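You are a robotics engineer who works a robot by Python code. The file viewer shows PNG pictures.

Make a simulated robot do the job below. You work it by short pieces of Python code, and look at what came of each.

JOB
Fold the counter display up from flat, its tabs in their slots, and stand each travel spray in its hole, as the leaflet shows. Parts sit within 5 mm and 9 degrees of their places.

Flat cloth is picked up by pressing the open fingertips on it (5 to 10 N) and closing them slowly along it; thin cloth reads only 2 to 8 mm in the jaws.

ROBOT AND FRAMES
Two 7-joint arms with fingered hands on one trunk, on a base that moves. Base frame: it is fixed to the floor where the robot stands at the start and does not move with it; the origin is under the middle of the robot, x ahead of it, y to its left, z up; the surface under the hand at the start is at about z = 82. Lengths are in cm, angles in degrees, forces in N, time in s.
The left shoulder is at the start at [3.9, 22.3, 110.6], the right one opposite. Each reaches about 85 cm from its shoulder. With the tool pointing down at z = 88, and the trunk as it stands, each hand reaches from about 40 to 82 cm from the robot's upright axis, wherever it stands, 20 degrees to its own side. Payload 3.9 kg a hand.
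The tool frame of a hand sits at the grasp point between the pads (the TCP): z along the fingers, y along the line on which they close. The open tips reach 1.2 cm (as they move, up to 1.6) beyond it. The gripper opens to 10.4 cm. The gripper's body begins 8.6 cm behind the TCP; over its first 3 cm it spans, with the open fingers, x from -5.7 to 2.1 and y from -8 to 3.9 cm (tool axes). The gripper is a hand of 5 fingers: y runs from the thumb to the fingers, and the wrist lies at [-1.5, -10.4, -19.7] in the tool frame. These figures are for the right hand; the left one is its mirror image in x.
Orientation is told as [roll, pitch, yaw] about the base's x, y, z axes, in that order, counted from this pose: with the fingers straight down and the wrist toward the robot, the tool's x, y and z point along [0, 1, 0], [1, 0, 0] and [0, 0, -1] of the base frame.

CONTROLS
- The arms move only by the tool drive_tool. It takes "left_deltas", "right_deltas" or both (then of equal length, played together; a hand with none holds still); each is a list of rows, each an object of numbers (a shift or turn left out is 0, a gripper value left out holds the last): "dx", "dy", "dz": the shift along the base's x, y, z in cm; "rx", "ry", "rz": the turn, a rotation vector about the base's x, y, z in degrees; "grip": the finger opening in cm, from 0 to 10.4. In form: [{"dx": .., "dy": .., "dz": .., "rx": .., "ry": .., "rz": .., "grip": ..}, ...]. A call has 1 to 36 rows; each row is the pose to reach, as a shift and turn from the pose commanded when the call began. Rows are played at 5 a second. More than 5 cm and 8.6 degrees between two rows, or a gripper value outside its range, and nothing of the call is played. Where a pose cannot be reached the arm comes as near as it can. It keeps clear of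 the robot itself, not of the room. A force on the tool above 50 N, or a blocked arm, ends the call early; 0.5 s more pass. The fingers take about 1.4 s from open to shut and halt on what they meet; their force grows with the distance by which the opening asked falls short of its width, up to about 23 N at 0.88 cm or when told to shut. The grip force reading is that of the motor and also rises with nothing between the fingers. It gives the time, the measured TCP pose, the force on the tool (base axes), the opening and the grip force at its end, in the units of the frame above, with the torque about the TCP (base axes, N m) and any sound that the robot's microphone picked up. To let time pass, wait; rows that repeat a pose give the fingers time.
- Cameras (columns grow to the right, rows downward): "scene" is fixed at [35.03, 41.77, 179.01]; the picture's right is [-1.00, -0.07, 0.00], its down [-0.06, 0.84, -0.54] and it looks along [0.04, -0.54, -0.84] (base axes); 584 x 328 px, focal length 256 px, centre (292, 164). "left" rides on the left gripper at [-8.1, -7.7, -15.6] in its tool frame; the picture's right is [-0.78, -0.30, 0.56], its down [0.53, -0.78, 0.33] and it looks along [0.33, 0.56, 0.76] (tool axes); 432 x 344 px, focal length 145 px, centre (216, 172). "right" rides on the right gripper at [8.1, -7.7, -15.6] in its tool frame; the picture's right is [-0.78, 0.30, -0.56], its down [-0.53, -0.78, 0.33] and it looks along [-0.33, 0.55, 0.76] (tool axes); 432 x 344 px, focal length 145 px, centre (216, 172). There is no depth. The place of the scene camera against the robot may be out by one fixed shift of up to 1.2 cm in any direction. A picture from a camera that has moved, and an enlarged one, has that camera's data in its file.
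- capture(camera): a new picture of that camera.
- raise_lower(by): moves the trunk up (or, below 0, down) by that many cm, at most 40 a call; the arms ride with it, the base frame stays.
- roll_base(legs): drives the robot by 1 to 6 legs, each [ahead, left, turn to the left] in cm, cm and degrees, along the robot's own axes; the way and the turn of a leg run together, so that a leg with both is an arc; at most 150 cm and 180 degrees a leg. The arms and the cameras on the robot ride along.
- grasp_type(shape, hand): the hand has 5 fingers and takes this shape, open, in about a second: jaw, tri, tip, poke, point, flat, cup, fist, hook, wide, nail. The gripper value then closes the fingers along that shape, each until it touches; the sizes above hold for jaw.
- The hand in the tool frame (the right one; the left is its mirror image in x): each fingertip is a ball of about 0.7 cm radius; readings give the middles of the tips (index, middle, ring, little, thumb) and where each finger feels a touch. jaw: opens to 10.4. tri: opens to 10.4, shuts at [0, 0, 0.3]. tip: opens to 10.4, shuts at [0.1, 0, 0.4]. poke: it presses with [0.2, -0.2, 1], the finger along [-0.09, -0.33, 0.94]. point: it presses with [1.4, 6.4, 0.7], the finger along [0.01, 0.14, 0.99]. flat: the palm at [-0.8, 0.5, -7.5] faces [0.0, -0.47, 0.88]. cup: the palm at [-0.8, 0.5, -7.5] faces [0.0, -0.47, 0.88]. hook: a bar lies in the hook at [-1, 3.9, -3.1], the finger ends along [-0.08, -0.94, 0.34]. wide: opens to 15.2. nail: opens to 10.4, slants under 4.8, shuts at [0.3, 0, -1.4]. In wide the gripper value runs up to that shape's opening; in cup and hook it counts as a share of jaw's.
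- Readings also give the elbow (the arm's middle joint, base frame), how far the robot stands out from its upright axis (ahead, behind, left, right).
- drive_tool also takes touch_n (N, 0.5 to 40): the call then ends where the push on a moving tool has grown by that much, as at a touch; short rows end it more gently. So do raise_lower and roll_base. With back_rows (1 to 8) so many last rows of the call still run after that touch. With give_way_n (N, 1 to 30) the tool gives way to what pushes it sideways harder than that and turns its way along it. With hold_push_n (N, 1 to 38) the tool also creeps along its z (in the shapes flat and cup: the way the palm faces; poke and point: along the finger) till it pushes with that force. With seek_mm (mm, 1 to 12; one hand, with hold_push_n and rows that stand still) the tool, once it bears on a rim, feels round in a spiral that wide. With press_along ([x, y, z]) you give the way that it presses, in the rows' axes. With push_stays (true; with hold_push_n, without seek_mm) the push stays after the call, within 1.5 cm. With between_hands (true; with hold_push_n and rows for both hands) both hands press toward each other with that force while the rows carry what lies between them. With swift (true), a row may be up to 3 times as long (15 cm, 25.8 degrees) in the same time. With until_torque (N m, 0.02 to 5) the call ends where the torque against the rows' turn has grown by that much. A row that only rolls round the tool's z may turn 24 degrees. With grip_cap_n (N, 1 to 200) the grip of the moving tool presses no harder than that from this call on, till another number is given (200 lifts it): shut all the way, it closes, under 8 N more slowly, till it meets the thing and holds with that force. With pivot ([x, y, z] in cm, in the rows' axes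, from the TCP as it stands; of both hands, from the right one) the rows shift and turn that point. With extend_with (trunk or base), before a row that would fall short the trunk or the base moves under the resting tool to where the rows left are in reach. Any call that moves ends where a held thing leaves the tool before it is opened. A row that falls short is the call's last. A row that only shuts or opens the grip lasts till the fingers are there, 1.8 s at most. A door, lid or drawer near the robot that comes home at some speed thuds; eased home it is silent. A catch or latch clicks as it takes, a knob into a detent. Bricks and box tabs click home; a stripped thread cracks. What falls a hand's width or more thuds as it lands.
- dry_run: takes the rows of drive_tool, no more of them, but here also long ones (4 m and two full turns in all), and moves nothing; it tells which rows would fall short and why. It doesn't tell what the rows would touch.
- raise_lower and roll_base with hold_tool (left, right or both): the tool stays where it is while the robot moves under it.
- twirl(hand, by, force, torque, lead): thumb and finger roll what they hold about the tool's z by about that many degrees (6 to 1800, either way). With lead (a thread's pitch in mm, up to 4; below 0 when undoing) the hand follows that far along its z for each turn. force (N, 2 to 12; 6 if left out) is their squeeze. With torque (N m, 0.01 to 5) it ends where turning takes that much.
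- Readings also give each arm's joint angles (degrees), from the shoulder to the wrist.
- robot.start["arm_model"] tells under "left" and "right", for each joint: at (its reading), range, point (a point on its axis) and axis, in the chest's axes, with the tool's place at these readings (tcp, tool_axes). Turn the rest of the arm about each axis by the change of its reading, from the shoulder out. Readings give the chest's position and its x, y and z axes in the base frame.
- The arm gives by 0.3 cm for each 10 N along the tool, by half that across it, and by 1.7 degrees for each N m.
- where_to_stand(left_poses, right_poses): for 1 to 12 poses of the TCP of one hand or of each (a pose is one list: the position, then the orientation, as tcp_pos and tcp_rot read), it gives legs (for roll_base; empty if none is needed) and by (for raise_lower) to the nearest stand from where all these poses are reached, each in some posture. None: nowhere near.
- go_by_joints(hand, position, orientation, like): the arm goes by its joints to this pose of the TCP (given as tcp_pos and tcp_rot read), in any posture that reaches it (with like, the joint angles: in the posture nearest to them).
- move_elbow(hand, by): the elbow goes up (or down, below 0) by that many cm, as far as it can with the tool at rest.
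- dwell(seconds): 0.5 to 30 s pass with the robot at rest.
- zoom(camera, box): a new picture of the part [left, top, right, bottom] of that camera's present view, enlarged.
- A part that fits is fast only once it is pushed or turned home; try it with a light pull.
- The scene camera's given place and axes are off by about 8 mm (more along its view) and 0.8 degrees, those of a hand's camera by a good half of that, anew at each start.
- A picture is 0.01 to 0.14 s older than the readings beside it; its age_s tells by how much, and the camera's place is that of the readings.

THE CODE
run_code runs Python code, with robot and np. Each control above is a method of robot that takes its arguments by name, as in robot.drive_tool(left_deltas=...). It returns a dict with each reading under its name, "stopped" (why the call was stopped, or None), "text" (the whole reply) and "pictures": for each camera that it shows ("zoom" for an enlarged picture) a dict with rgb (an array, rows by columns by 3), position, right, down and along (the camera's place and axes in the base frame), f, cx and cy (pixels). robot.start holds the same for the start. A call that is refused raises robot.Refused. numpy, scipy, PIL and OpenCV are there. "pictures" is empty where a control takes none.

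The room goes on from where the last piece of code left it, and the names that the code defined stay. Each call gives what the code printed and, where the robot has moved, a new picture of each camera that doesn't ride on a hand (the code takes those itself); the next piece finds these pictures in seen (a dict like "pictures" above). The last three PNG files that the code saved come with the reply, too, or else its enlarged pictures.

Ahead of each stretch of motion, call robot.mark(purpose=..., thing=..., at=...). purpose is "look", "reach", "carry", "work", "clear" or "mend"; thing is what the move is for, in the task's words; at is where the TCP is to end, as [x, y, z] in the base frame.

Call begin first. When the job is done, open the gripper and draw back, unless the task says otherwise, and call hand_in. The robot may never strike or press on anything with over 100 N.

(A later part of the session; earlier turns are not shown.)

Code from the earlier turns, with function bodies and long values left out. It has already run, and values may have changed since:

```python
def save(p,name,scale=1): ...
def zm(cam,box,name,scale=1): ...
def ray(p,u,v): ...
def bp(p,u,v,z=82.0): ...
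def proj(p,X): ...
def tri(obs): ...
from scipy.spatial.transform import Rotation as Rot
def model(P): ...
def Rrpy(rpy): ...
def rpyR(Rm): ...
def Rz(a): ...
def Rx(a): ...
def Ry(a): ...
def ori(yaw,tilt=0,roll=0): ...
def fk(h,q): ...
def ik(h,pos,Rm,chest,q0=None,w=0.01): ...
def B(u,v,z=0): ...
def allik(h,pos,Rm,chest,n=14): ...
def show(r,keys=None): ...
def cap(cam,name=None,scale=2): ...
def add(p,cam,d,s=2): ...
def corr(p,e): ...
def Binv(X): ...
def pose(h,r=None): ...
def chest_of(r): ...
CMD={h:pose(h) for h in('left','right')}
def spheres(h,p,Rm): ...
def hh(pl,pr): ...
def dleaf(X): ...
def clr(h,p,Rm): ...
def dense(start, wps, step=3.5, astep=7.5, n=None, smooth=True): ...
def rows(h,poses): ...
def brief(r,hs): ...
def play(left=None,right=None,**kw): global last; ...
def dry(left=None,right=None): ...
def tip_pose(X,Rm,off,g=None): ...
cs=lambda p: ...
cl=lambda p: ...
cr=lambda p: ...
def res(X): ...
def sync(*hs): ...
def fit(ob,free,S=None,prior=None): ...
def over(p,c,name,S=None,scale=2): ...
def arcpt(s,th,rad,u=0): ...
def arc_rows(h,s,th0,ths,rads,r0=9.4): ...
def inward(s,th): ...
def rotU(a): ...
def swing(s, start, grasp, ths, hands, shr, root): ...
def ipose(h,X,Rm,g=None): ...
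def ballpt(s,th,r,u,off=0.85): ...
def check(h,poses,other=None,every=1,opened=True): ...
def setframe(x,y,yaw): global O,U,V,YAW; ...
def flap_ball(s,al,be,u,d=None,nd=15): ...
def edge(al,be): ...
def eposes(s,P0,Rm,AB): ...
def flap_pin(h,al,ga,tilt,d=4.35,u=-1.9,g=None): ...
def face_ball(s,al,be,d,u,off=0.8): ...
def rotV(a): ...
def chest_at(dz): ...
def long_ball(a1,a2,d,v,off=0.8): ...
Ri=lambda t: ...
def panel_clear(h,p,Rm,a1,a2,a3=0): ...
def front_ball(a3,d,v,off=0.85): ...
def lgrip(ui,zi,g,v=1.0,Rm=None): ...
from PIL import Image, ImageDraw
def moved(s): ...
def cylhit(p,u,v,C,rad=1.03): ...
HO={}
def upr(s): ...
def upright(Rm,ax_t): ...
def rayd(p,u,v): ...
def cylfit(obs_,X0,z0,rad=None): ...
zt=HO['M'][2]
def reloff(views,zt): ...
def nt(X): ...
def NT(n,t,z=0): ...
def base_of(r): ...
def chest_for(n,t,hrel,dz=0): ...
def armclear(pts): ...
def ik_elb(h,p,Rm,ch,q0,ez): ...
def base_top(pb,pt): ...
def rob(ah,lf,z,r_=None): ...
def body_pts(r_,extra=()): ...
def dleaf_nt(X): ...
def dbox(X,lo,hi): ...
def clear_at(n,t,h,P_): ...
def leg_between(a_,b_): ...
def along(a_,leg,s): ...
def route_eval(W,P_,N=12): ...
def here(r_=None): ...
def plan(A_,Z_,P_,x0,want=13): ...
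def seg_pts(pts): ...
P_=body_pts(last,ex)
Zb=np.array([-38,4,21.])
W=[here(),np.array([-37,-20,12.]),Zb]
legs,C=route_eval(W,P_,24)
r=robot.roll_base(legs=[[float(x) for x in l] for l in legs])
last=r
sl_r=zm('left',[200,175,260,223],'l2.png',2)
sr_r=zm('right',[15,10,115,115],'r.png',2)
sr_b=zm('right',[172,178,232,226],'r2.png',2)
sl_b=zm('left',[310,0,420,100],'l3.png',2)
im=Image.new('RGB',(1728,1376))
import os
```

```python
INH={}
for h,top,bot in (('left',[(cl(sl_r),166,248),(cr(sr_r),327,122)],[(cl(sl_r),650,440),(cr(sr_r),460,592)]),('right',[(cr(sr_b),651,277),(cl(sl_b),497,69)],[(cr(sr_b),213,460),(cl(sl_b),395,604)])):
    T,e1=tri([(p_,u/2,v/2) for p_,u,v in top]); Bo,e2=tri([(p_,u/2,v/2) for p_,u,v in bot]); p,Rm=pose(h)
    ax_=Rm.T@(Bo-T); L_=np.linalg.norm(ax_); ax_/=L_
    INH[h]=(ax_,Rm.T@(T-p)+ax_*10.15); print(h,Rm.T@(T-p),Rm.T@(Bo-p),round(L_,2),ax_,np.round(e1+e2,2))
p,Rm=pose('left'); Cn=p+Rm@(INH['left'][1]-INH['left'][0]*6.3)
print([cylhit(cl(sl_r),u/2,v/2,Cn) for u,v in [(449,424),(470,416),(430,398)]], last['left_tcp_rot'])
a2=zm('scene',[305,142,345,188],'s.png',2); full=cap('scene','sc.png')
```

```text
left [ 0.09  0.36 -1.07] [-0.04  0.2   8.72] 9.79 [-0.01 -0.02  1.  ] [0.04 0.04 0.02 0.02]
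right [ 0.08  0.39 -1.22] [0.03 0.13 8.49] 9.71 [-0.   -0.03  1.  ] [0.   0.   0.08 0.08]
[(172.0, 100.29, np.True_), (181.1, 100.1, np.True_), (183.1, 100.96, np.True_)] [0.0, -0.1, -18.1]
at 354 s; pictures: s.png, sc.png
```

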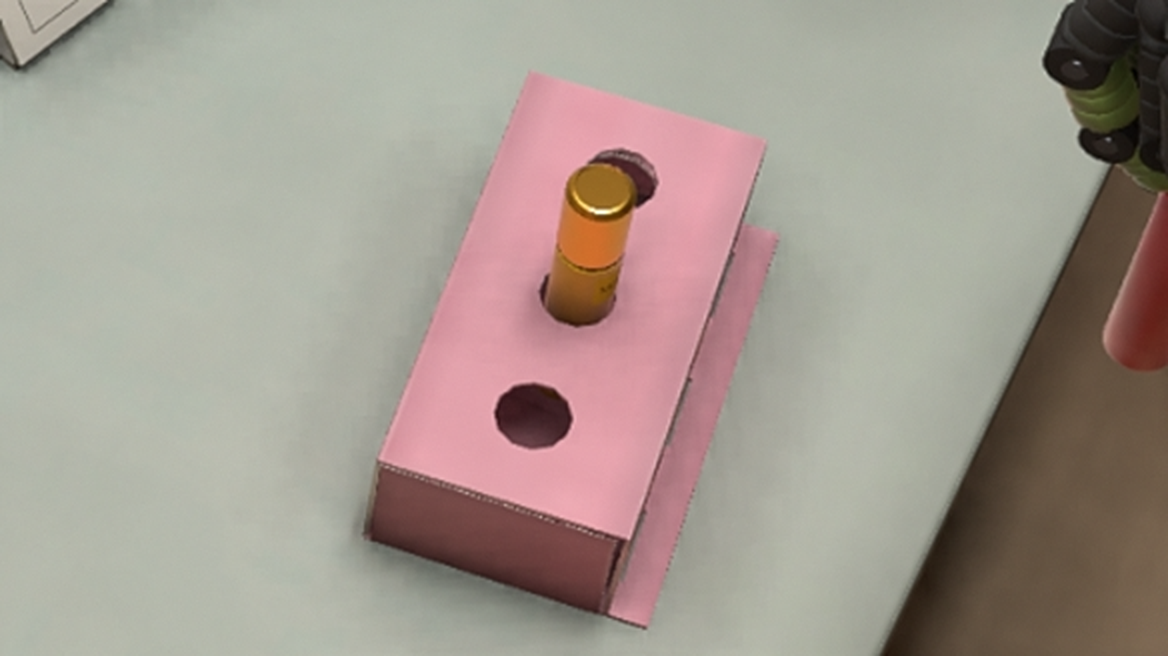

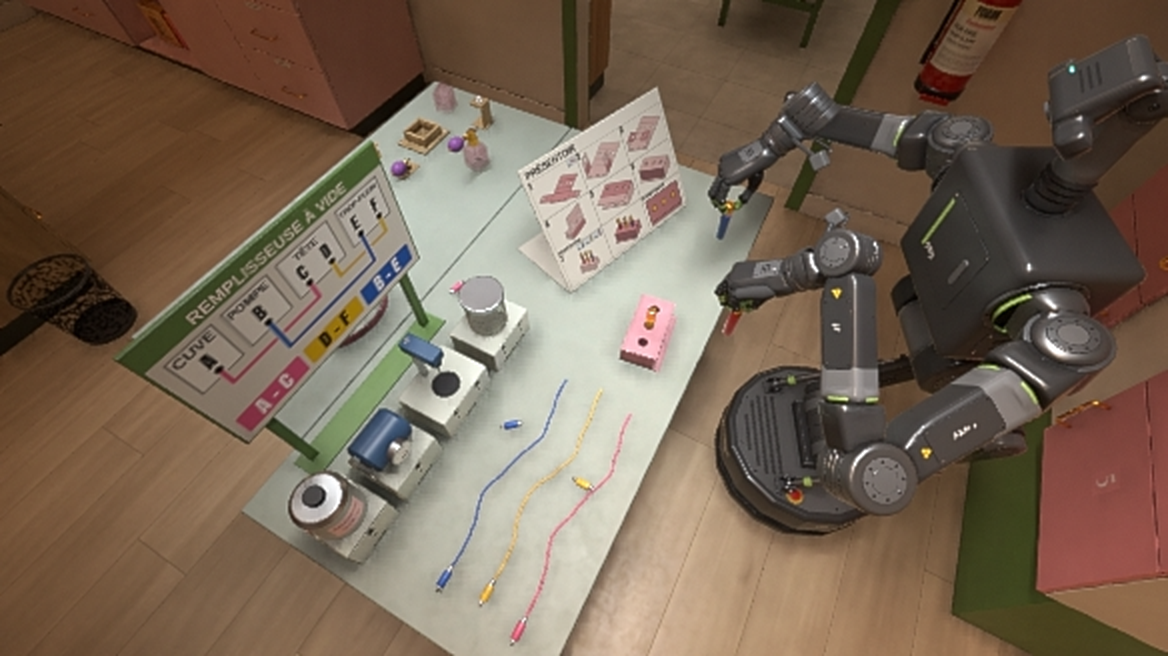

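```python
ax_t,bot_t=INH['left']
RI=upright(ori(22),ax_t); hov=HO['L']+np.array([0,0,0.9])-RI@bot_t; print(rpyR(RI),hov)
sync('left','right')
p1=dense((*CMD['left'],None),[(hov+np.array([-5,1.5,4.5]),ori(10),None),(hov+np.array([-0.6,0.2,2.6]),RI,None)],step=3.0,astep=6,smooth=True)[:-1]
p1+=[(hov+np.array([-0.2,0.05,2.0]),RI,None)]+[(hov+np.array([0,0,d]),RI,None) for d in (1.1,0.4,0)]
check('left',p1,every=3); dry(left=p1)
robot.mark(purpose='carry',thing='red travel spray',at=list(map(float,hov-np.array([0,0,5.5]))))
r=play(left=p1); print(r['left_fingertips'])
def views(h,k,w=(26,26,13)):
    out=[]
    for cam,cf,ww,nm_ in (('right',cr,w[0],'r.png'),('left',cl,w[1],'l2.png'),('scene',cs,w[2],'s.png')):
        pp=robot.capture(camera=cam)['pictures'][cam]; uv=proj(cf(pp),HO[k]+np.array([0,0,1.5]))
        out.append(zm(cam,[int(uv[0]-ww),int(uv[1]-ww),int(uv[0]+ww),int(uv[1]+ww)],nm_,2))
    return out
c3,b3,a3_=views('left','L',(18,24,12))
```

```text
[ 0.75 -0.93 21.99] [ 26.57 -14.66  96.84]
0 idx [-12.6   1.   20.5] thumb [-24.4   0.9  20.5] hh 6.2 (11, 11) leaf 37.9 tab 22.6 q [107.  41. -90. 123.  69. -77.  70.] 0.0
3 idx [-7.5  4.4 19.5] thumb [-18.8   1.2  19.5] hh 7.2 (11, 11) leaf 34.2 tab 21.6 q [108.  34. -95. 111.  66. -81.  79.] 0.0
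6 idx [-2.3  7.3 18.1] thumb [-12.3   1.1  18. ] hh 10.4 (11, 5) leaf 29.9 tab 20.2 q [107.  25. -99.  96.  65. -84.  88.] 0.0
9 idx [ 0.5  7.8 15.6] thumb [-8.7  0.5 15.4] hh 10.2 (11, 1) leaf 26.4 tab 17.6 q [ 103.   19. -100.   86.   62.  -85.   91.] 0.0
11 idx [ 0.5  7.8 14.5] thumb [-8.7  0.5 14.3] hh 9.9 (11, 1) leaf 25.8 tab 16.5 q [101.  19. -99.  86.  60. -85.  92.] 0.0
every row is in reach
left fingertips at the last pose, as now bent (base frame): [[28.1, -14.9, 96.5], [27.5, -13.3, 96.5], [25.2, -12.6, 103.4], [24.5, -11.6, 103.8], [25.3, -15.3, 96.4]]
t 356.8 stopped None
left tcp [ 26.51 -14.68  96.82] B [-4.08  4.17 14.57] rot [0.9, -1.1, 21.9] F [0.2, 0.4, -1.1] w 1.53 gf 5.4 q [78.1, 16.3, -65.7, 86.4, 34.1, -102.8, 75.3]
   index [-0.89  1.46  0.43] [-2.38  4.4  14.15] thumb [-0.08 -1.44  0.3 ] [-5.15  3.22 14.24]
   left_touch [[-0.49, 0.97, 0.37], [0.61, 1.1, 0.32], None, None, [0.09, -0.79, 0.25]]
   right_touch [[0.49, 1.06, 0.45], [-0.58, 1.12, 0.31], None, None, [-0.08, -0.62, 0.27]]
   left joints allow a turn about the tool's z of [140.0, -80.0]
[[-0.89, 1.46, 0.43], [0.96, 1.38, 0.33], [2.48, -0.38, -6.59], [3.69, -0.64, -7.03], [-0.08, -1.44, 0.3]]
at 357 s; pictures: scene, r.png, l2.png, s.png
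```

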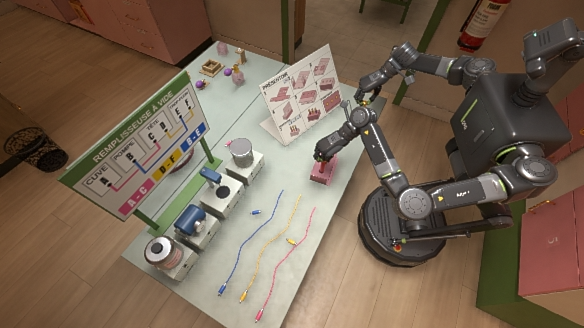

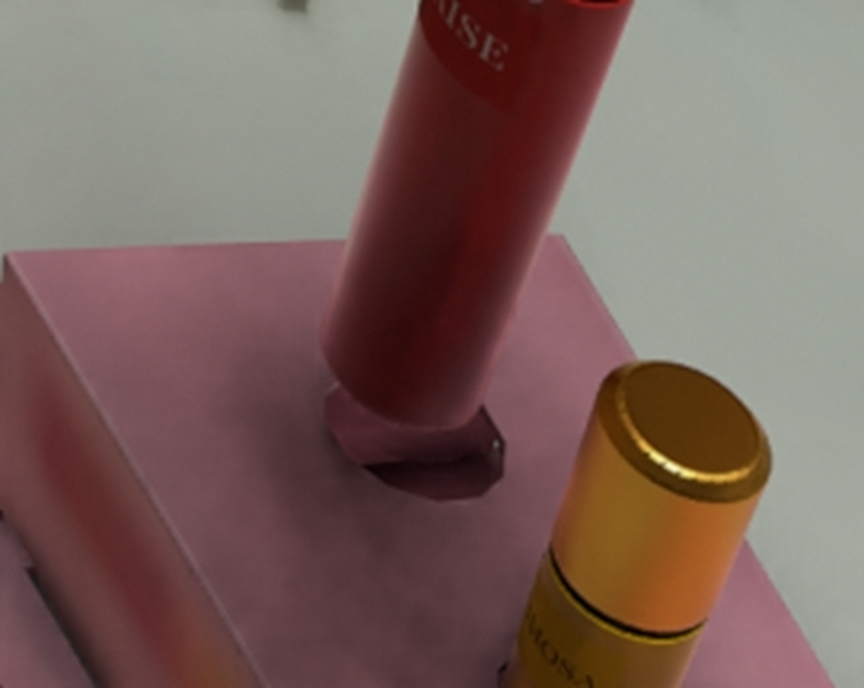

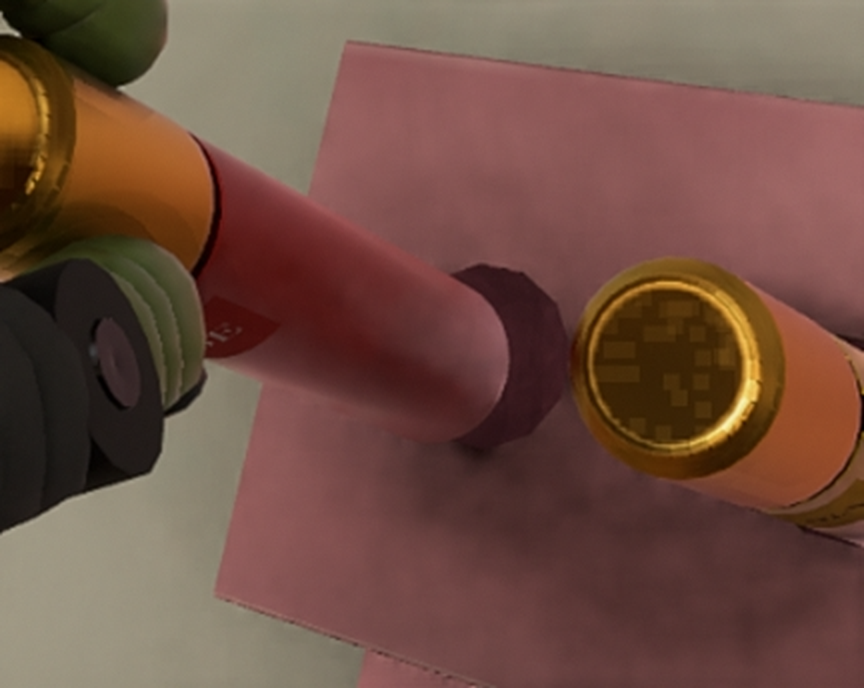

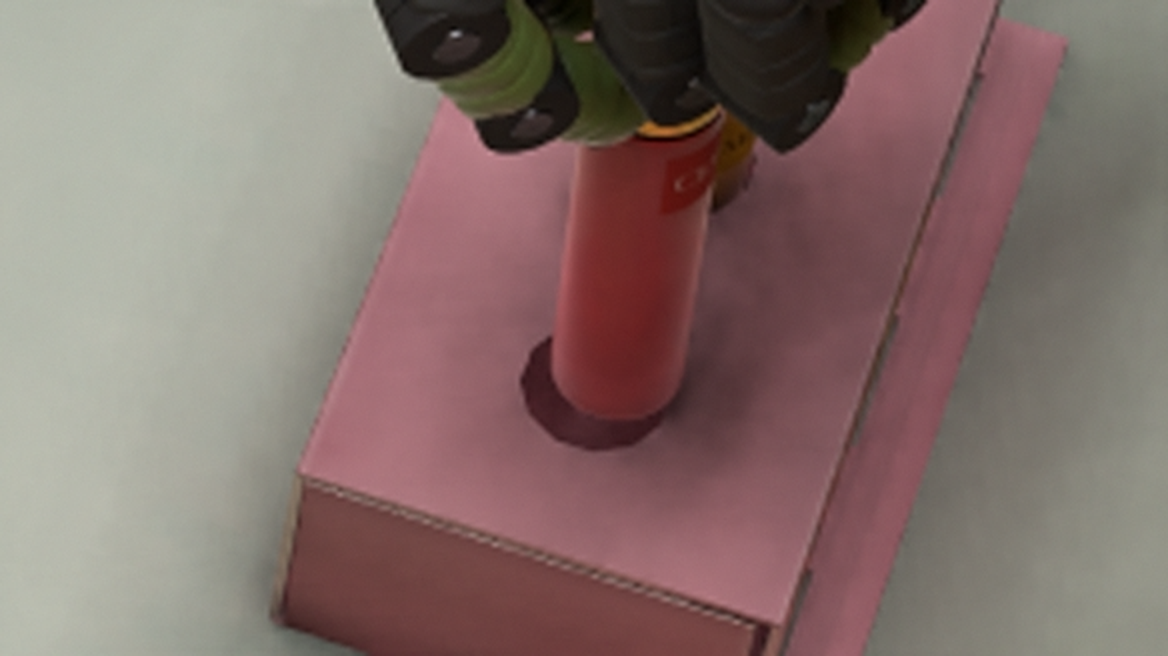

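```python
sh,sl=reloff([(cr(c3),[(416,20),(324,325)],[(625,20),(484,395)],bp(cr(c3),415/2,433/2,zt)),
        (cl(b3),[(210,142),(462,281)],[(215,362),(410,437)],bp(cl(b3),481/2,357/2,zt)),
        (cs(a3_),[(578,160),(553,360)],[(716,180),(683,375)],bp(cs(a3_),596/2,385/2,zt))],zt)
print(bp(cr(c3),415/2,433/2,zt),bp(cl(b3),481/2,357/2,zt),bp(cs(a3_),596/2,385/2,zt),HO['L'])
print(tri([(cr(c3),403/2,365/2),(cl(b3),435/2,359/2)]))
Cn=bp(cr(c3),522/2,40/2,94.3); print([cylhit(cr(c3),u/2,v/2,HO['L']-np.array([*sh,0])) for u,v in [(507,66),(520,100)]])
```

```text
n [-0.55  0.83  0.05] off -0.376 r 1.0
  n [-0.89  0.46  0.04] off -0.26 r 1.03
  n [ 0.99 -0.11 -0.02] off 0.287 r 1.33
shift needed [ 0.22 -0.27] resid [ 0.03 -0.06 -0.04] lean deg [ 0.9 -2.8] resid [-0.   0.1  0. ]
[ 26.87 -14.37  86.87] [ 27.01 -14.42  86.87] [ 26.83 -14.44  86.87] [ 26.86 -14.46  86.87]
(array([ 26.87, -14.06,  87.7 ]), [np.float64(0.09577389877329674), np.float64(0.09577389877330064)])
[(228.8, 93.96, np.True_), (241.2, 93.54, np.True_)]
at 357 s; pictures: none, as the robot has not moved
```

```python
def axis_pt(k,z): return HO[k]-np.array([*sh,0])+np.array([sl[0],sl[1],1])*(z-zt)
print([cylhit(cr(c3),u/2,v/2,axis_pt('L',94)+np.array([0,0.09,0])) for u,v in [(507,66),(520,100)]],[cylhit(cl(b3),u/2,v/2,axis_pt('L',94)+np.array([0.15,0.04,0])) for u,v in [(242,330),(280,322)]],[cylhit(cs(a3_),u/2,v/2,axis_pt('L',94)) for u,v in [(675,185),(662,205)]])
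def corr_pose(h,foot,shift,lean,dz,dyaw=0):
    pc0,Rc=CMD[h]; p,Rm=pose(h); Q=Rz(dyaw)@Rot.from_rotvec([lean[1],-lean[0],0]).as_matrix()
    return pc0+(foot+Q@(p-foot)-p)+np.array([shift[0],shift[1],dz]),Q@Rc
tp,tR=corr_pose('left',axis_pt('L',87.6),(0.2,-0.26),sl*0.9,-0.45)
p1=dense((*CMD['left'],None),[(tp,tR,None)],n=2)
r=play(left=p1)
c3,b3,a3_=views('left','L',(18,24,12))
```

```text
[(213.2, 94.03, np.True_), (224.9, 93.67, np.True_)] [(216.5, 94.12, np.True_), (228.3, 93.65, np.True_)] [(112.6, 93.81, np.True_), (104.7, 93.34, np.True_)]
t 357.6 stopped None
left tcp [ 26.72 -14.59  96.29] B [-3.9   4.32 14.04] rot [-1.8, -0.8, 22.1] F [0.1, 0.2, -0.4] w 1.5 gf 5.5 q [76.7, 17.7, -64.6, 87.9, 34.1, -101.0, 76.3]
   index [-0.89  1.46  0.43] [-2.2   4.54 13.66] thumb [-0.08 -1.44  0.3 ] [-4.96  3.35 13.72]
   left_touch [[-0.61, 0.95, 0.34], [0.51, 0.98, 0.26], None, None, [0.14, -0.78, 0.28]]
   right_touch [[0.53, 1.17, 0.42], [-0.69, 1.12, 0.29], None, None, [-0.12, -0.64, 0.34]]
   left joints allow a turn about the tool's z of [140.0, -90.0]
at 358 s; pictures: scene, r.png, l2.png, s.png
```

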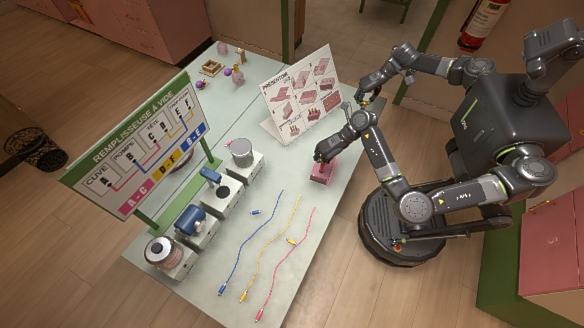

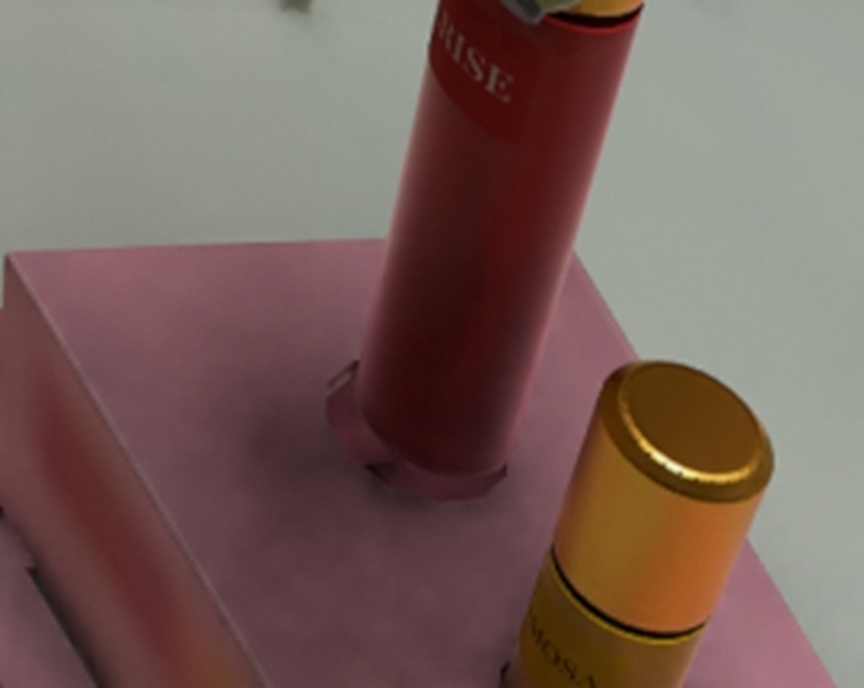

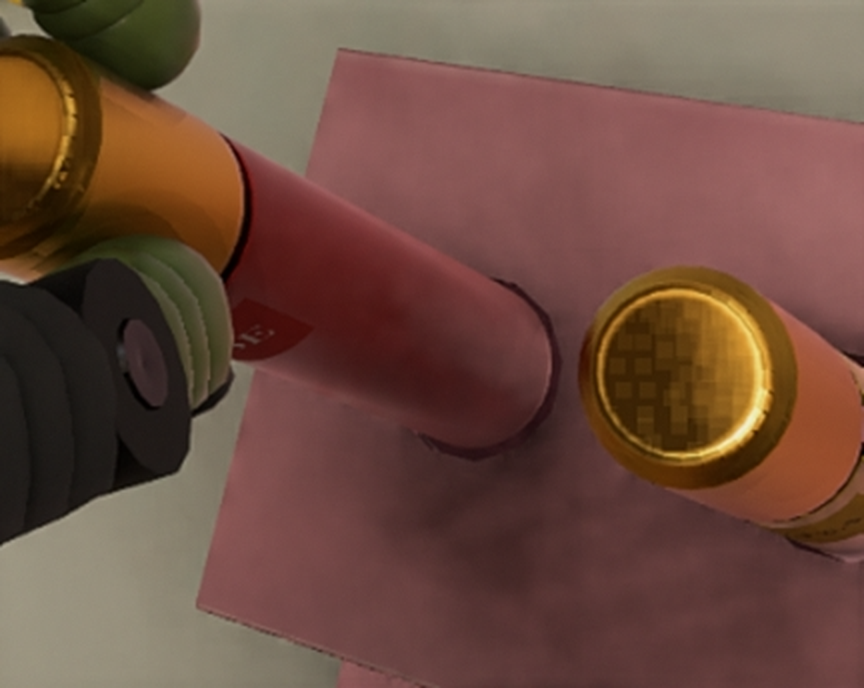

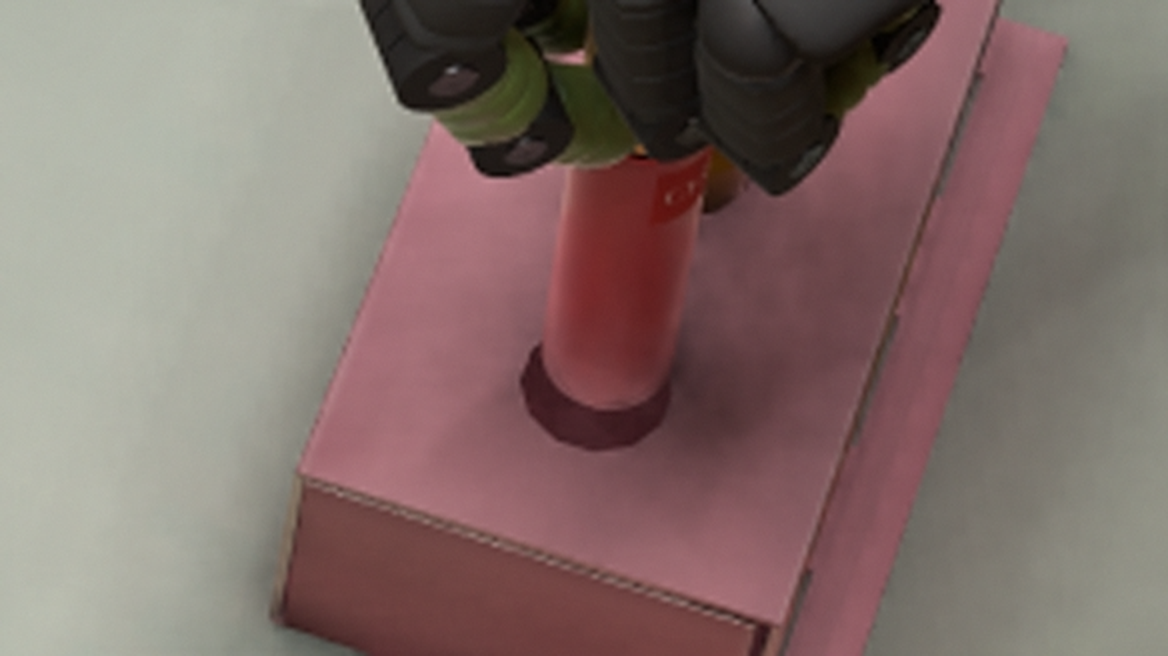

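```python
sh,sl=reloff([(cr(c3),[(430,50),(360,365)],[(630,50),(515,435)],bp(cr(c3),416/2,432/2,zt)),
        (cl(b3),[(238,143),(500,283)],[(240,362),(450,445)],bp(cl(b3),474/2,366/2,zt)),
        (cs(a3_),[(566,180),(544,340)],[(705,190),(674,355)],bp(cs(a3_),596/2,385/2,zt))],zt)
```

```text
n [-0.58  0.81 -0.01] off 0.163 r 1.05
  n [-0.89  0.46  0.01] off 0.028 r 0.87
  n [ 0.99 -0.13 -0.01] off 0.1 r 1.47
shift needed [0.13 0.3 ] resid [ 0.   -0.01 -0.01] lean deg [0.8 1. ] resid [-0.  0.  0.]
at 358 s; pictures: none, as the robot has not moved
```

```python
pc0,Rc=CMD['left']
r=play(left=[(pc0+np.array([0.1,0.25,-0.1]),Rc,None)])
c3,b3,a3_=views('left','L',(18,24,12))
```

```text
t 358.2 stopped None
left tcp [ 26.73 -14.25  96.26] B [-3.99  4.65 14.01] rot [-1.7, -0.8, 22.0] F [0.2, -0.1, -0.7] w 1.5 gf 5.8 q [76.5, 18.0, -64.5, 87.9, 34.0, -100.7, 76.1]
   index [-0.89  1.46  0.43] [-2.28  4.86 13.63] thumb [-0.08 -1.44  0.3 ] [-5.06  3.68 13.69]
   left_touch [[-0.6, 0.99, 0.26], [0.66, 1.04, 0.28], None, None, [0.14, -0.81, 0.31]]
   right_touch [[0.43, 1.16, 0.35], [-0.62, 1.11, 0.29], None, None, [-0.14, -0.71, 0.32]]
   left joints allow a turn about the tool's z of [140.0, -90.0]
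at 358 s; pictures: scene, r.png, l2.png, s.png
```

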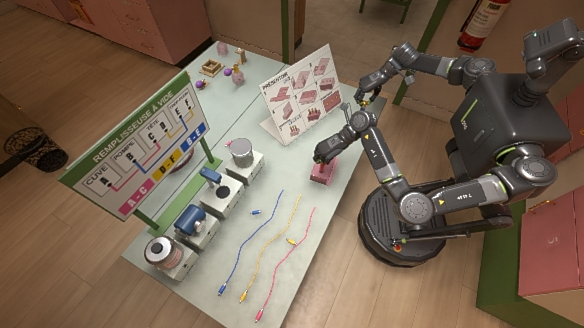

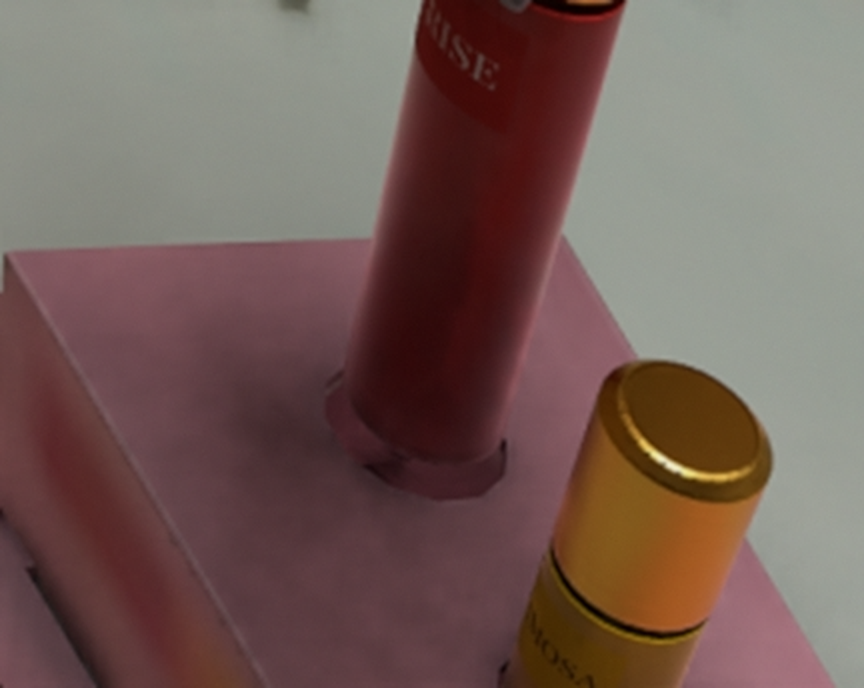

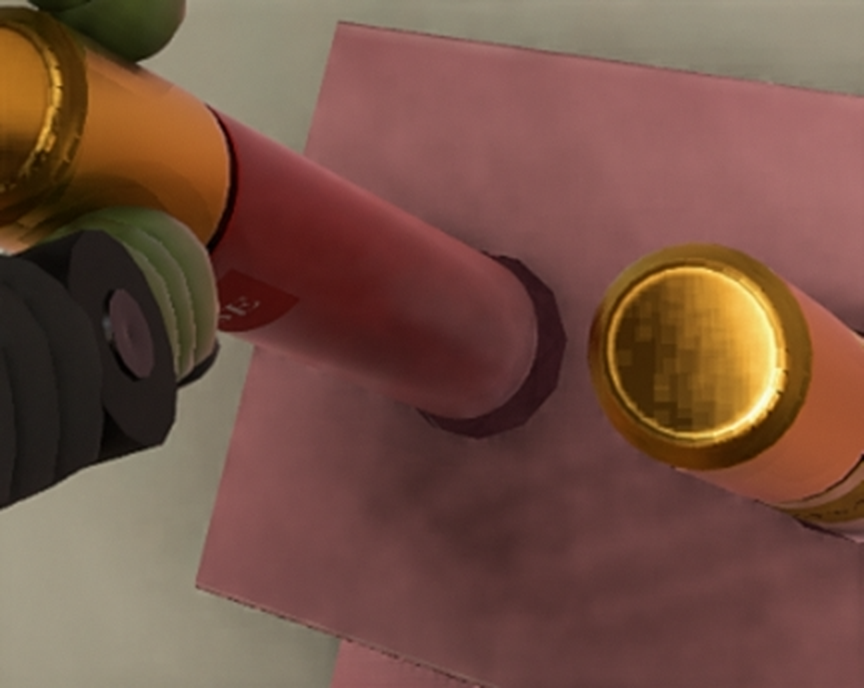

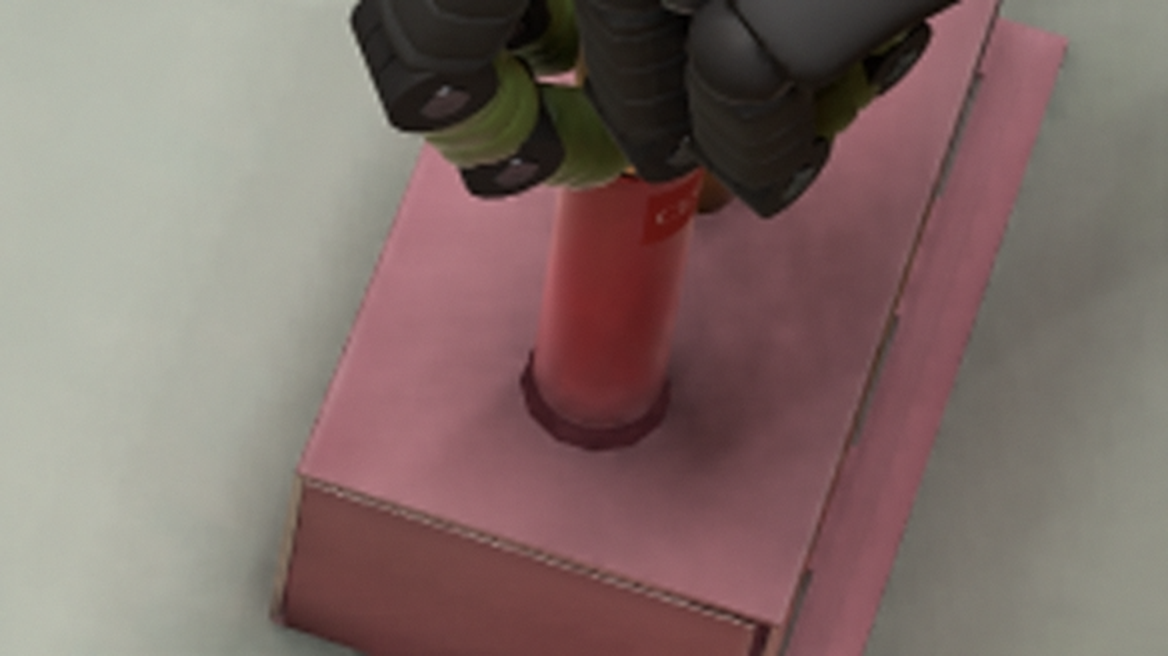

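```python
pc0,Rc=CMD['left']
p1=[(pc0+np.array([0,0,-d]),Rc,None) for d in (0.2,0.5,0.85,1.3,1.8,2.3,2.8,3.3,3.8,4.3,4.7,5.0,5.25)]
r=play(left=p1,touch_n=2.5)
c3,b3,a3_=views('left','L',(30,40,18))
```

```text
t 361.5 stopped stopped in row 13 (left hand): the force on the tool changed by as much as was asked; the commanded pose now lies on the row's line, as far along as the tool got
left tcp [ 26.77 -14.21  91.4 ] B [-3.96  4.7   9.15] rot [-1.7, -0.8, 22.0] F [-0.6, 0.1, 0.8] w 1.59 gf 5.8 q [71.7, 18.4, -66.3, 87.3, 30.4, -96.4, 77.5]
   index [-0.95  1.29  0.27] [-2.36  4.76  8.93] thumb [ 0.01 -1.38  0.27] [-5.04  3.84  8.86]
   left_touch [[-0.47, 0.9, 0.3], [0.55, 1.04, 0.33], None, None, [0.08, -0.73, 0.29]]
   right_touch [[0.56, 1.04, 0.39], [-0.58, 1.1, 0.27], None, None, [-0.15, -0.68, 0.29]]
   left joints allow a turn about the tool's z of [140.0, -90.0]
   stopped in row 13 (left hand) the force on the tool changed by as much as was asked; the commanded pose now lies on the row's line, as far along as the tool got
at 361 s; pictures: scene, r.png, l2.png, s.png
```

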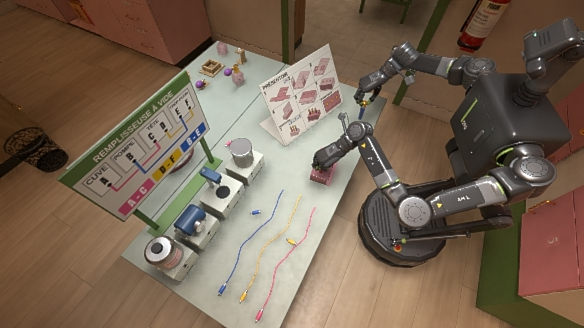

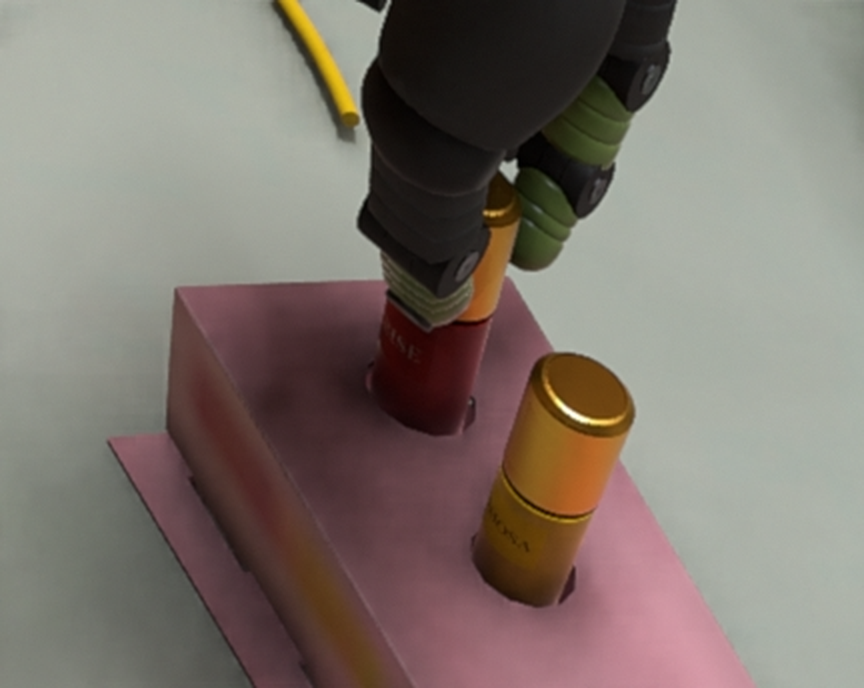

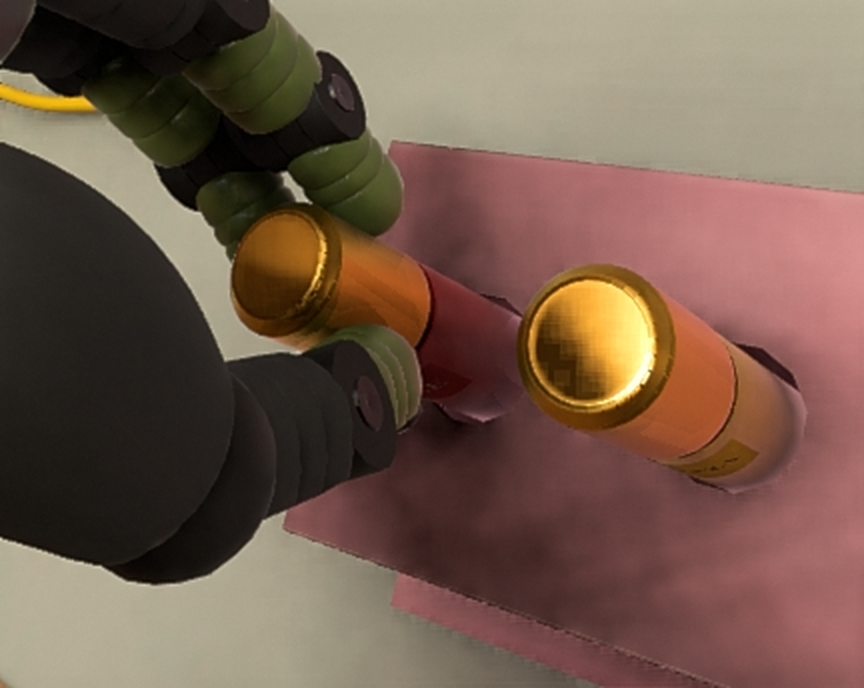

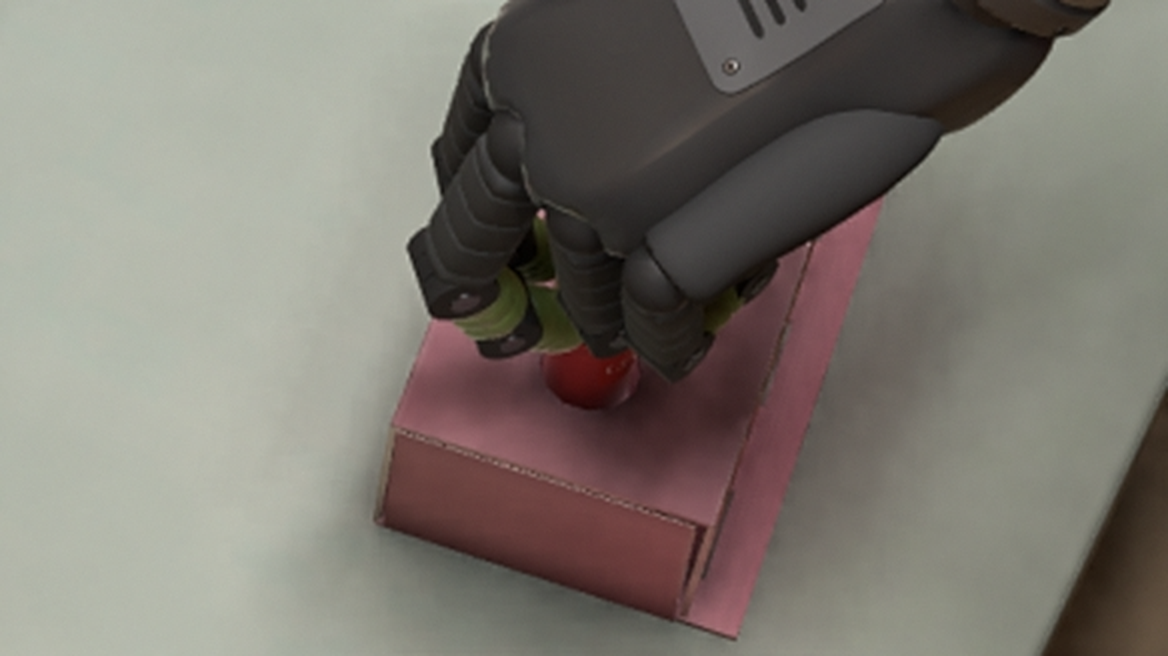

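```python
pc0,Rc=CMD['left']
ax_t,bot_t=INH['right']
RI=upright(ori(0),ax_t); hov=HO['R']+np.array([0,0,0.9])-RI@bot_t; print(rpyR(RI),hov)
parkL=(np.array([11.0,9.0,101.0]),ori(-30,0),5.0)
p1=[(pc0,Rc,g) for g in (2.5,3.3,3.8)]+[(pc0+np.array([0,0,d]),Rc,4.2) for d in (0.8,2.4,4.2)]+dense((pc0+np.array([0,0,4.2]),Rc,4.2),[(pc0+np.array([-2,4,7]),ori(12),5.0),parkL],step=3.6,astep=6.5)
p2=dense((*CMD['right'],None),[(hov+np.array([-4,-4.5,4.5]),ori(4),None),(hov+np.array([-0.5,-0.6,2.6]),RI,None)],step=3.0,astep=6)[:-1]
p2+=[(hov+np.array([-0.15,-0.2,2.0]),RI,None)]+[(hov+np.array([0,0,d]),RI,None) for d in (1.1,0.4,0)]
p2=[(*CMD['right'],None)]*9+p2; p1+=[p1[-1]]*(len(p2)-len(p1)); print(len(p1),len(p2))
check('right',p2,other=p1,every=2); dry(left=p1,right=p2)
```

```text
[ 0.26 -1.54 -0.  ] [ 23.96 -23.14  96.67]
21 21
0 idx [ -7.5 -19.9  20.7] thumb [-17.5 -26.1  20.7] hh 10.2 (11, 1) leaf 23.1 tab 22.8 q [104.  56. -85. 128.  71. -77.  59.] 0.0
2 idx [ -7.5 -19.9  20.7] thumb [-17.5 -26.1  20.7] hh 10.2 (11, 1) leaf 23.1 tab 22.8 q [104.  56. -85. 128.  71. -77.  59.] 0.0
4 idx [ -7.5 -19.9  20.7] thumb [-17.5 -26.1  20.7] hh 10.2 (11, 1) leaf 23.1 tab 22.8 q [104.  56. -85. 128.  71. -77.  59.] 0.0
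6 idx [ -7.5 -19.9  20.7] thumb [-17.5 -26.1  20.7] hh 11.2 (11, 1) leaf 23.1 tab 22.8 q [104.  56. -85. 128.  71. -77.  59.] 0.0
8 idx [ -7.5 -19.9  20.7] thumb [-17.5 -26.1  20.7] hh 15.4 (11, 5) leaf 23.1 tab 22.8 q [104.  56. -85. 128.  71. -77.  59.] 0.0
10 idx [ -5.9 -17.1  20.2] thumb [-16.3 -22.8  20.2] hh 13.7 (11, 11) leaf 23.0 tab 22.3 q [104.  50. -88. 123.  69. -78.  64.] 0.0
12 idx [ -3.6 -12.7  19.5] thumb [-14.3 -17.7  19.5] hh 15.1 (11, 11) leaf 22.7 tab 21.6 q [105.  40. -91. 115.  66. -78.  70.] 0.0
14 idx [-1.3 -8.4 18.8] thumb [-12.3 -12.6  18.8] hh 19.9 (11, 11) leaf 22.5 tab 20.9 q [104.  30. -93. 105.  65. -78.  74.] 0.0
16 idx [ 0.7 -4.6 17.4] thumb [-10.5  -8.2  17.1] hh 20.1 (11, 11) leaf 21.9 tab 19.4 q [102.  22. -93.  96.  61. -78.  77.] 0.0
18 idx [ 1.5 -3.  15.5] thumb [-9.8 -6.4 15.2] hh 18.5 (1, 11) leaf 21.0 tab 17.5 q [ 98.  19. -93.  92.  57. -78.  77.] 0.0
20 idx [ 1.5 -3.  14.4] thumb [-9.8 -6.4 14.1] hh 18.2 (1, 11) leaf 20.5 tab 16.4 q [ 97.  19. -92.  92.  56. -78.  77.] 0.0
every row is in reach
left fingertips at the last pose, as now bent (base frame): [[11.6, 7.5, 100.7], [12.6, 8.9, 100.7], [11.8, 11.4, 107.5], [12.3, 12.5, 108.0], [9.7, 9.6, 100.8]]
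right fingertips at the last pose, as now bent (base frame): [[25.6, -22.4, 96.3], [25.6, -24.1, 96.3], [23.4, -25.8, 103.2], [23.3, -26.9, 103.7], [22.8, -23.2, 96.4]]
at 361 s; pictures: scene
```

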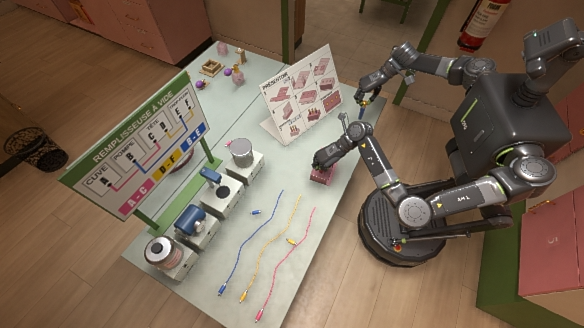

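```python
robot.mark(purpose='clear',thing='red travel spray',at=list(map(float,parkL[0])))
r=play(left=p1[:7])
robot.mark(purpose='carry',thing='blue travel spray',at=list(map(float,hov-np.array([0,0,5.5]))))
r=play(left=p1[7:],right=p2[7:]); print(r['right_fingertips'])
c3,b3,a3_=views('right','R',(24,18,12))
```

```text
t 364.8 stopped None
left tcp [ 26.34 -13.15  96.34] B [-4.68  5.59 14.09] rot [-1.8, -0.8, 19.5] F [0.4, -0.1, 0.3] w 4.87 gf 0.1 q [75.1, 20.3, -62.7, 90.9, 34.2, -100.2, 73.2]
   index [-0.96  3.09  0.41] [-1.61  6.64 13.75] thumb [-0.03 -3.27  0.3 ] [-7.29  3.63 13.75]
   right_touch [[0.57, 1.13, 0.39], [-0.64, 1.09, 0.24], None, None, [-0.1, -0.8, 0.33]]
   left joints allow a turn about the tool's z of [140.0, -90.0]
t 368.7 stopped None
left tcp [ 10.85   9.18 100.9 ] B [-25.96  22.5   18.65] rot [-0.4, 0.0, -30.0] F [-0.2, -0.3, -0.4] w 4.9 gf 0.0 q [59.8, 77.3, -40.7, 118.6, 86.4, -71.1, 8.9]
   index [-0.96  3.09  0.41] [-23.17  20.86  18.25] thumb [-0.03 -3.27  0.3 ] [-29.15  23.22  18.35]
right tcp [ 24.12 -22.99  96.78] B [-3.97 -4.47 14.53] rot [0.3, -1.4, -0.1] F [-0.1, 0.0, -0.5] w 1.49 gf 5.5 q [75.1, 14.3, -63.3, 91.8, 36.0, -94.7, 61.2]
   index [0.85 1.55 0.35] [-2.72 -3.21 14.22] thumb [ 0.05 -1.28  0.37] [-5.2  -4.79 14.13]
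   right_touch [[0.53, 1.05, 0.37], [-0.58, 1.05, 0.31], None, None, [-0.04, -0.69, 0.29]]
   left joints allow a turn about the tool's z of [180.0, -160.0]
   right joints allow a turn about the tool's z of [100.0, -130.0]
[[0.85, 1.55, 0.35], [-0.94, 1.49, 0.35], [-2.59, -0.49, -6.53], [-3.78, -0.6, -6.98], [0.05, -1.28, 0.37]]
at 369 s; pictures: scene, r.png, l2.png, s.png
```

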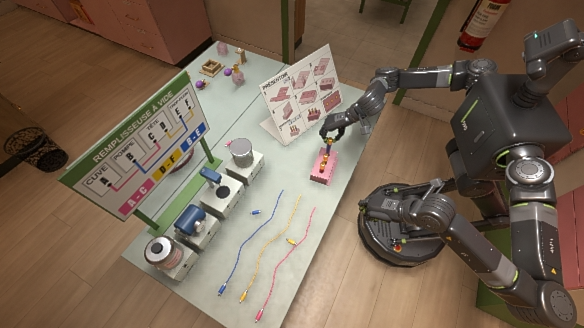

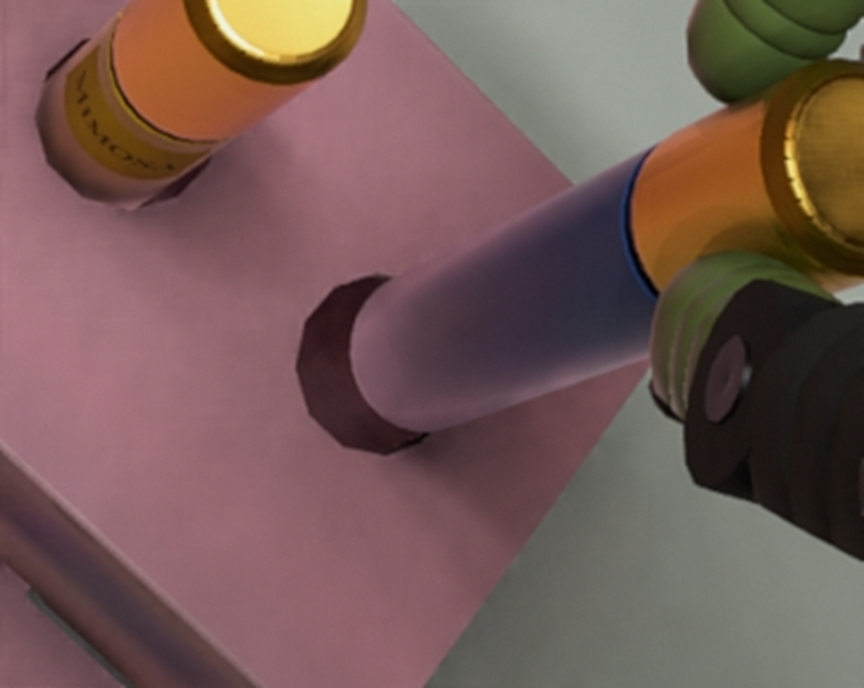

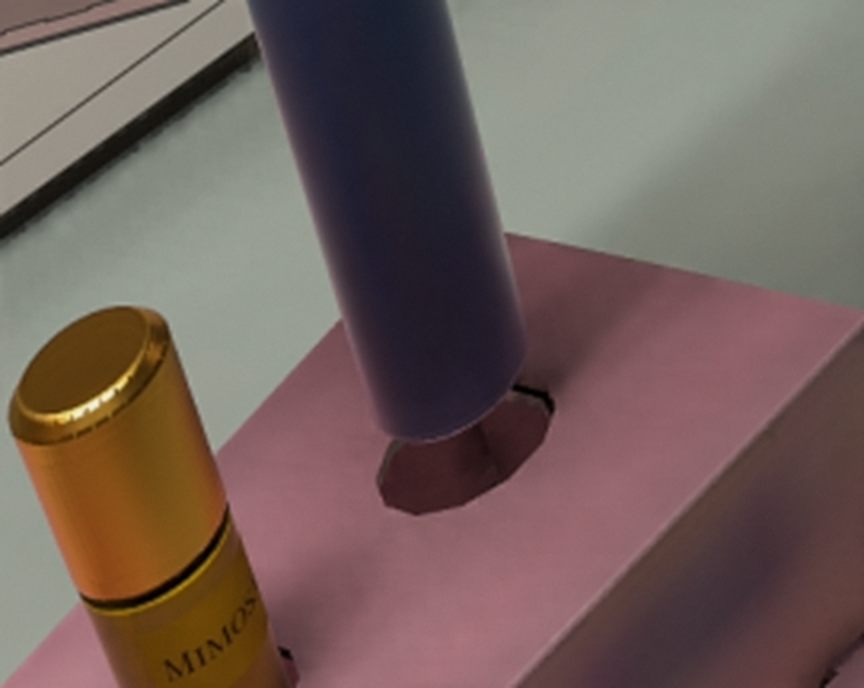

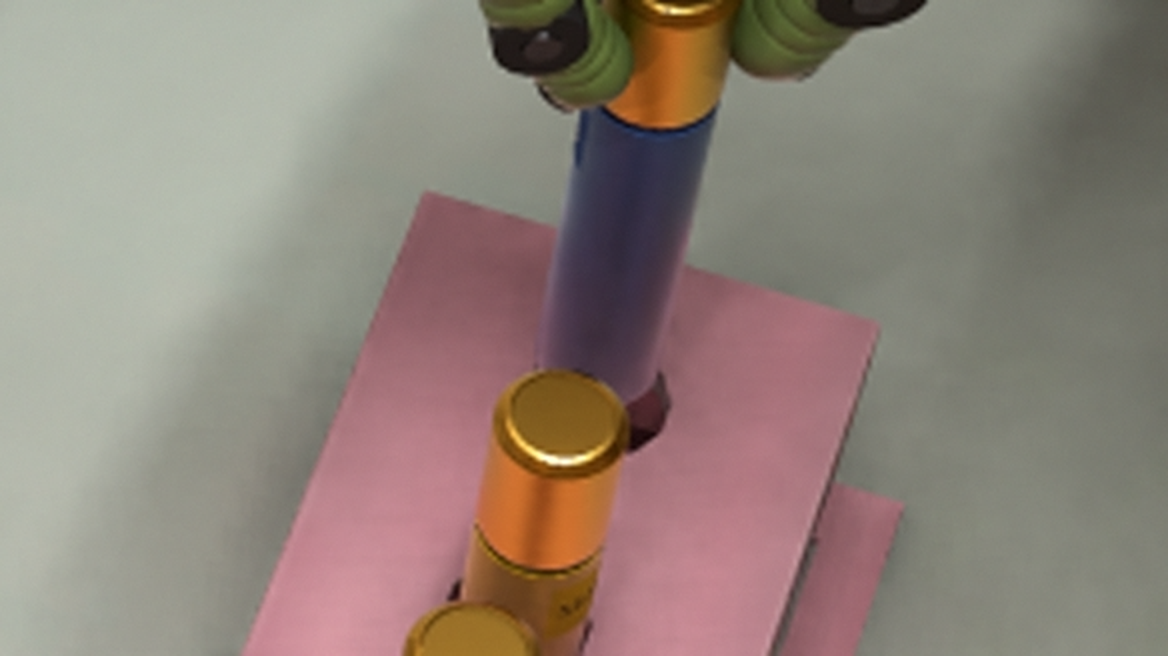

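```python
print(bp(cr(c3),383/2,365/2,zt),bp(cl(b3),466/2,449/2,zt),HO['R'],proj(cs(a3_),HO['R'])*2)
sh,sl=reloff([(cr(c3),[(645,154),(400,275)],[(645,360),(440,430)],bp(cr(c3),383/2,365/2,zt)),
        (cl(b3),[(252,20),(374,420)],[(450,20),(524,335)],bp(cl(b3),466/2,449/2,zt)),
        (cs(a3_),[(578,130),(541,340)],[(712,140),(659,370)],bp(cs(a3_),600/2,398/2,zt))],zt)
print(tri([(cr(c3),424/2,352/2),(cl(b3),449/2,377/2)]),tri([(cr(c3),383/2,365/2),(cl(b3),466/2,449/2)]))
print(nt(last['left_elbow']))
```

```text
[ 24.28 -23.03  86.87] [ 24.19 -22.95  86.87] [ 24.32 -23.07  86.85] [597.75 394.82]
  n [ 0.69  0.73 -0.  ] off 0.034 r 0.96
  n [ 0.77  0.63 -0.01] off 0.012 r 1.11
  n [ 0.99 -0.16  0.  ] off -0.134 r 1.75
shift needed [-0.11  0.15] resid [ 0. -0.  0.] lean deg [0.  0.5] resid [ 0.2 -0.3  0. ]
(array([ 24.36, -23.17,  87.78]), [np.float64(0.003234670033221468), np.float64(0.003234670033214333)]) (array([ 24.31, -23.08,  86.73]), [np.float64(0.01115441872693904), np.float64(0.011154418726941154)])
[-50.9  55.6 111.9]
at 369 s; pictures: none, as the robot has not moved
```

```python
pc0,Rc=CMD['right']
r=play(right=[(pc0+np.array([-0.06,0.08,-0.3]),Rc,None),(pc0+np.array([-0.08,0.1,-0.6]),Rc,None)])
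c3,b3,a3_=views('right','R',(24,18,12))
```

```text
t 369.5 stopped None
right tcp [ 23.97 -23.02  96.16] B [-4.1  -4.54 13.91] rot [0.3, -1.4, -0.1] F [0.4, 0.0, -0.3] w 1.49 gf 5.9 q [74.5, 14.5, -63.5, 92.0, 35.6, -94.4, 61.5]
   index [0.85 1.55 0.35] [-2.86 -3.28 13.6 ] thumb [ 0.05 -1.28  0.37] [-5.34 -4.86 13.51]
   right_touch [[0.49, 1.02, 0.44], [-0.59, 1.12, 0.27], None, None, [-0.06, -0.63, 0.29]]
   right joints allow a turn about the tool's z of [100.0, -130.0]
at 370 s; pictures: scene, r.png, l2.png, s.png
```

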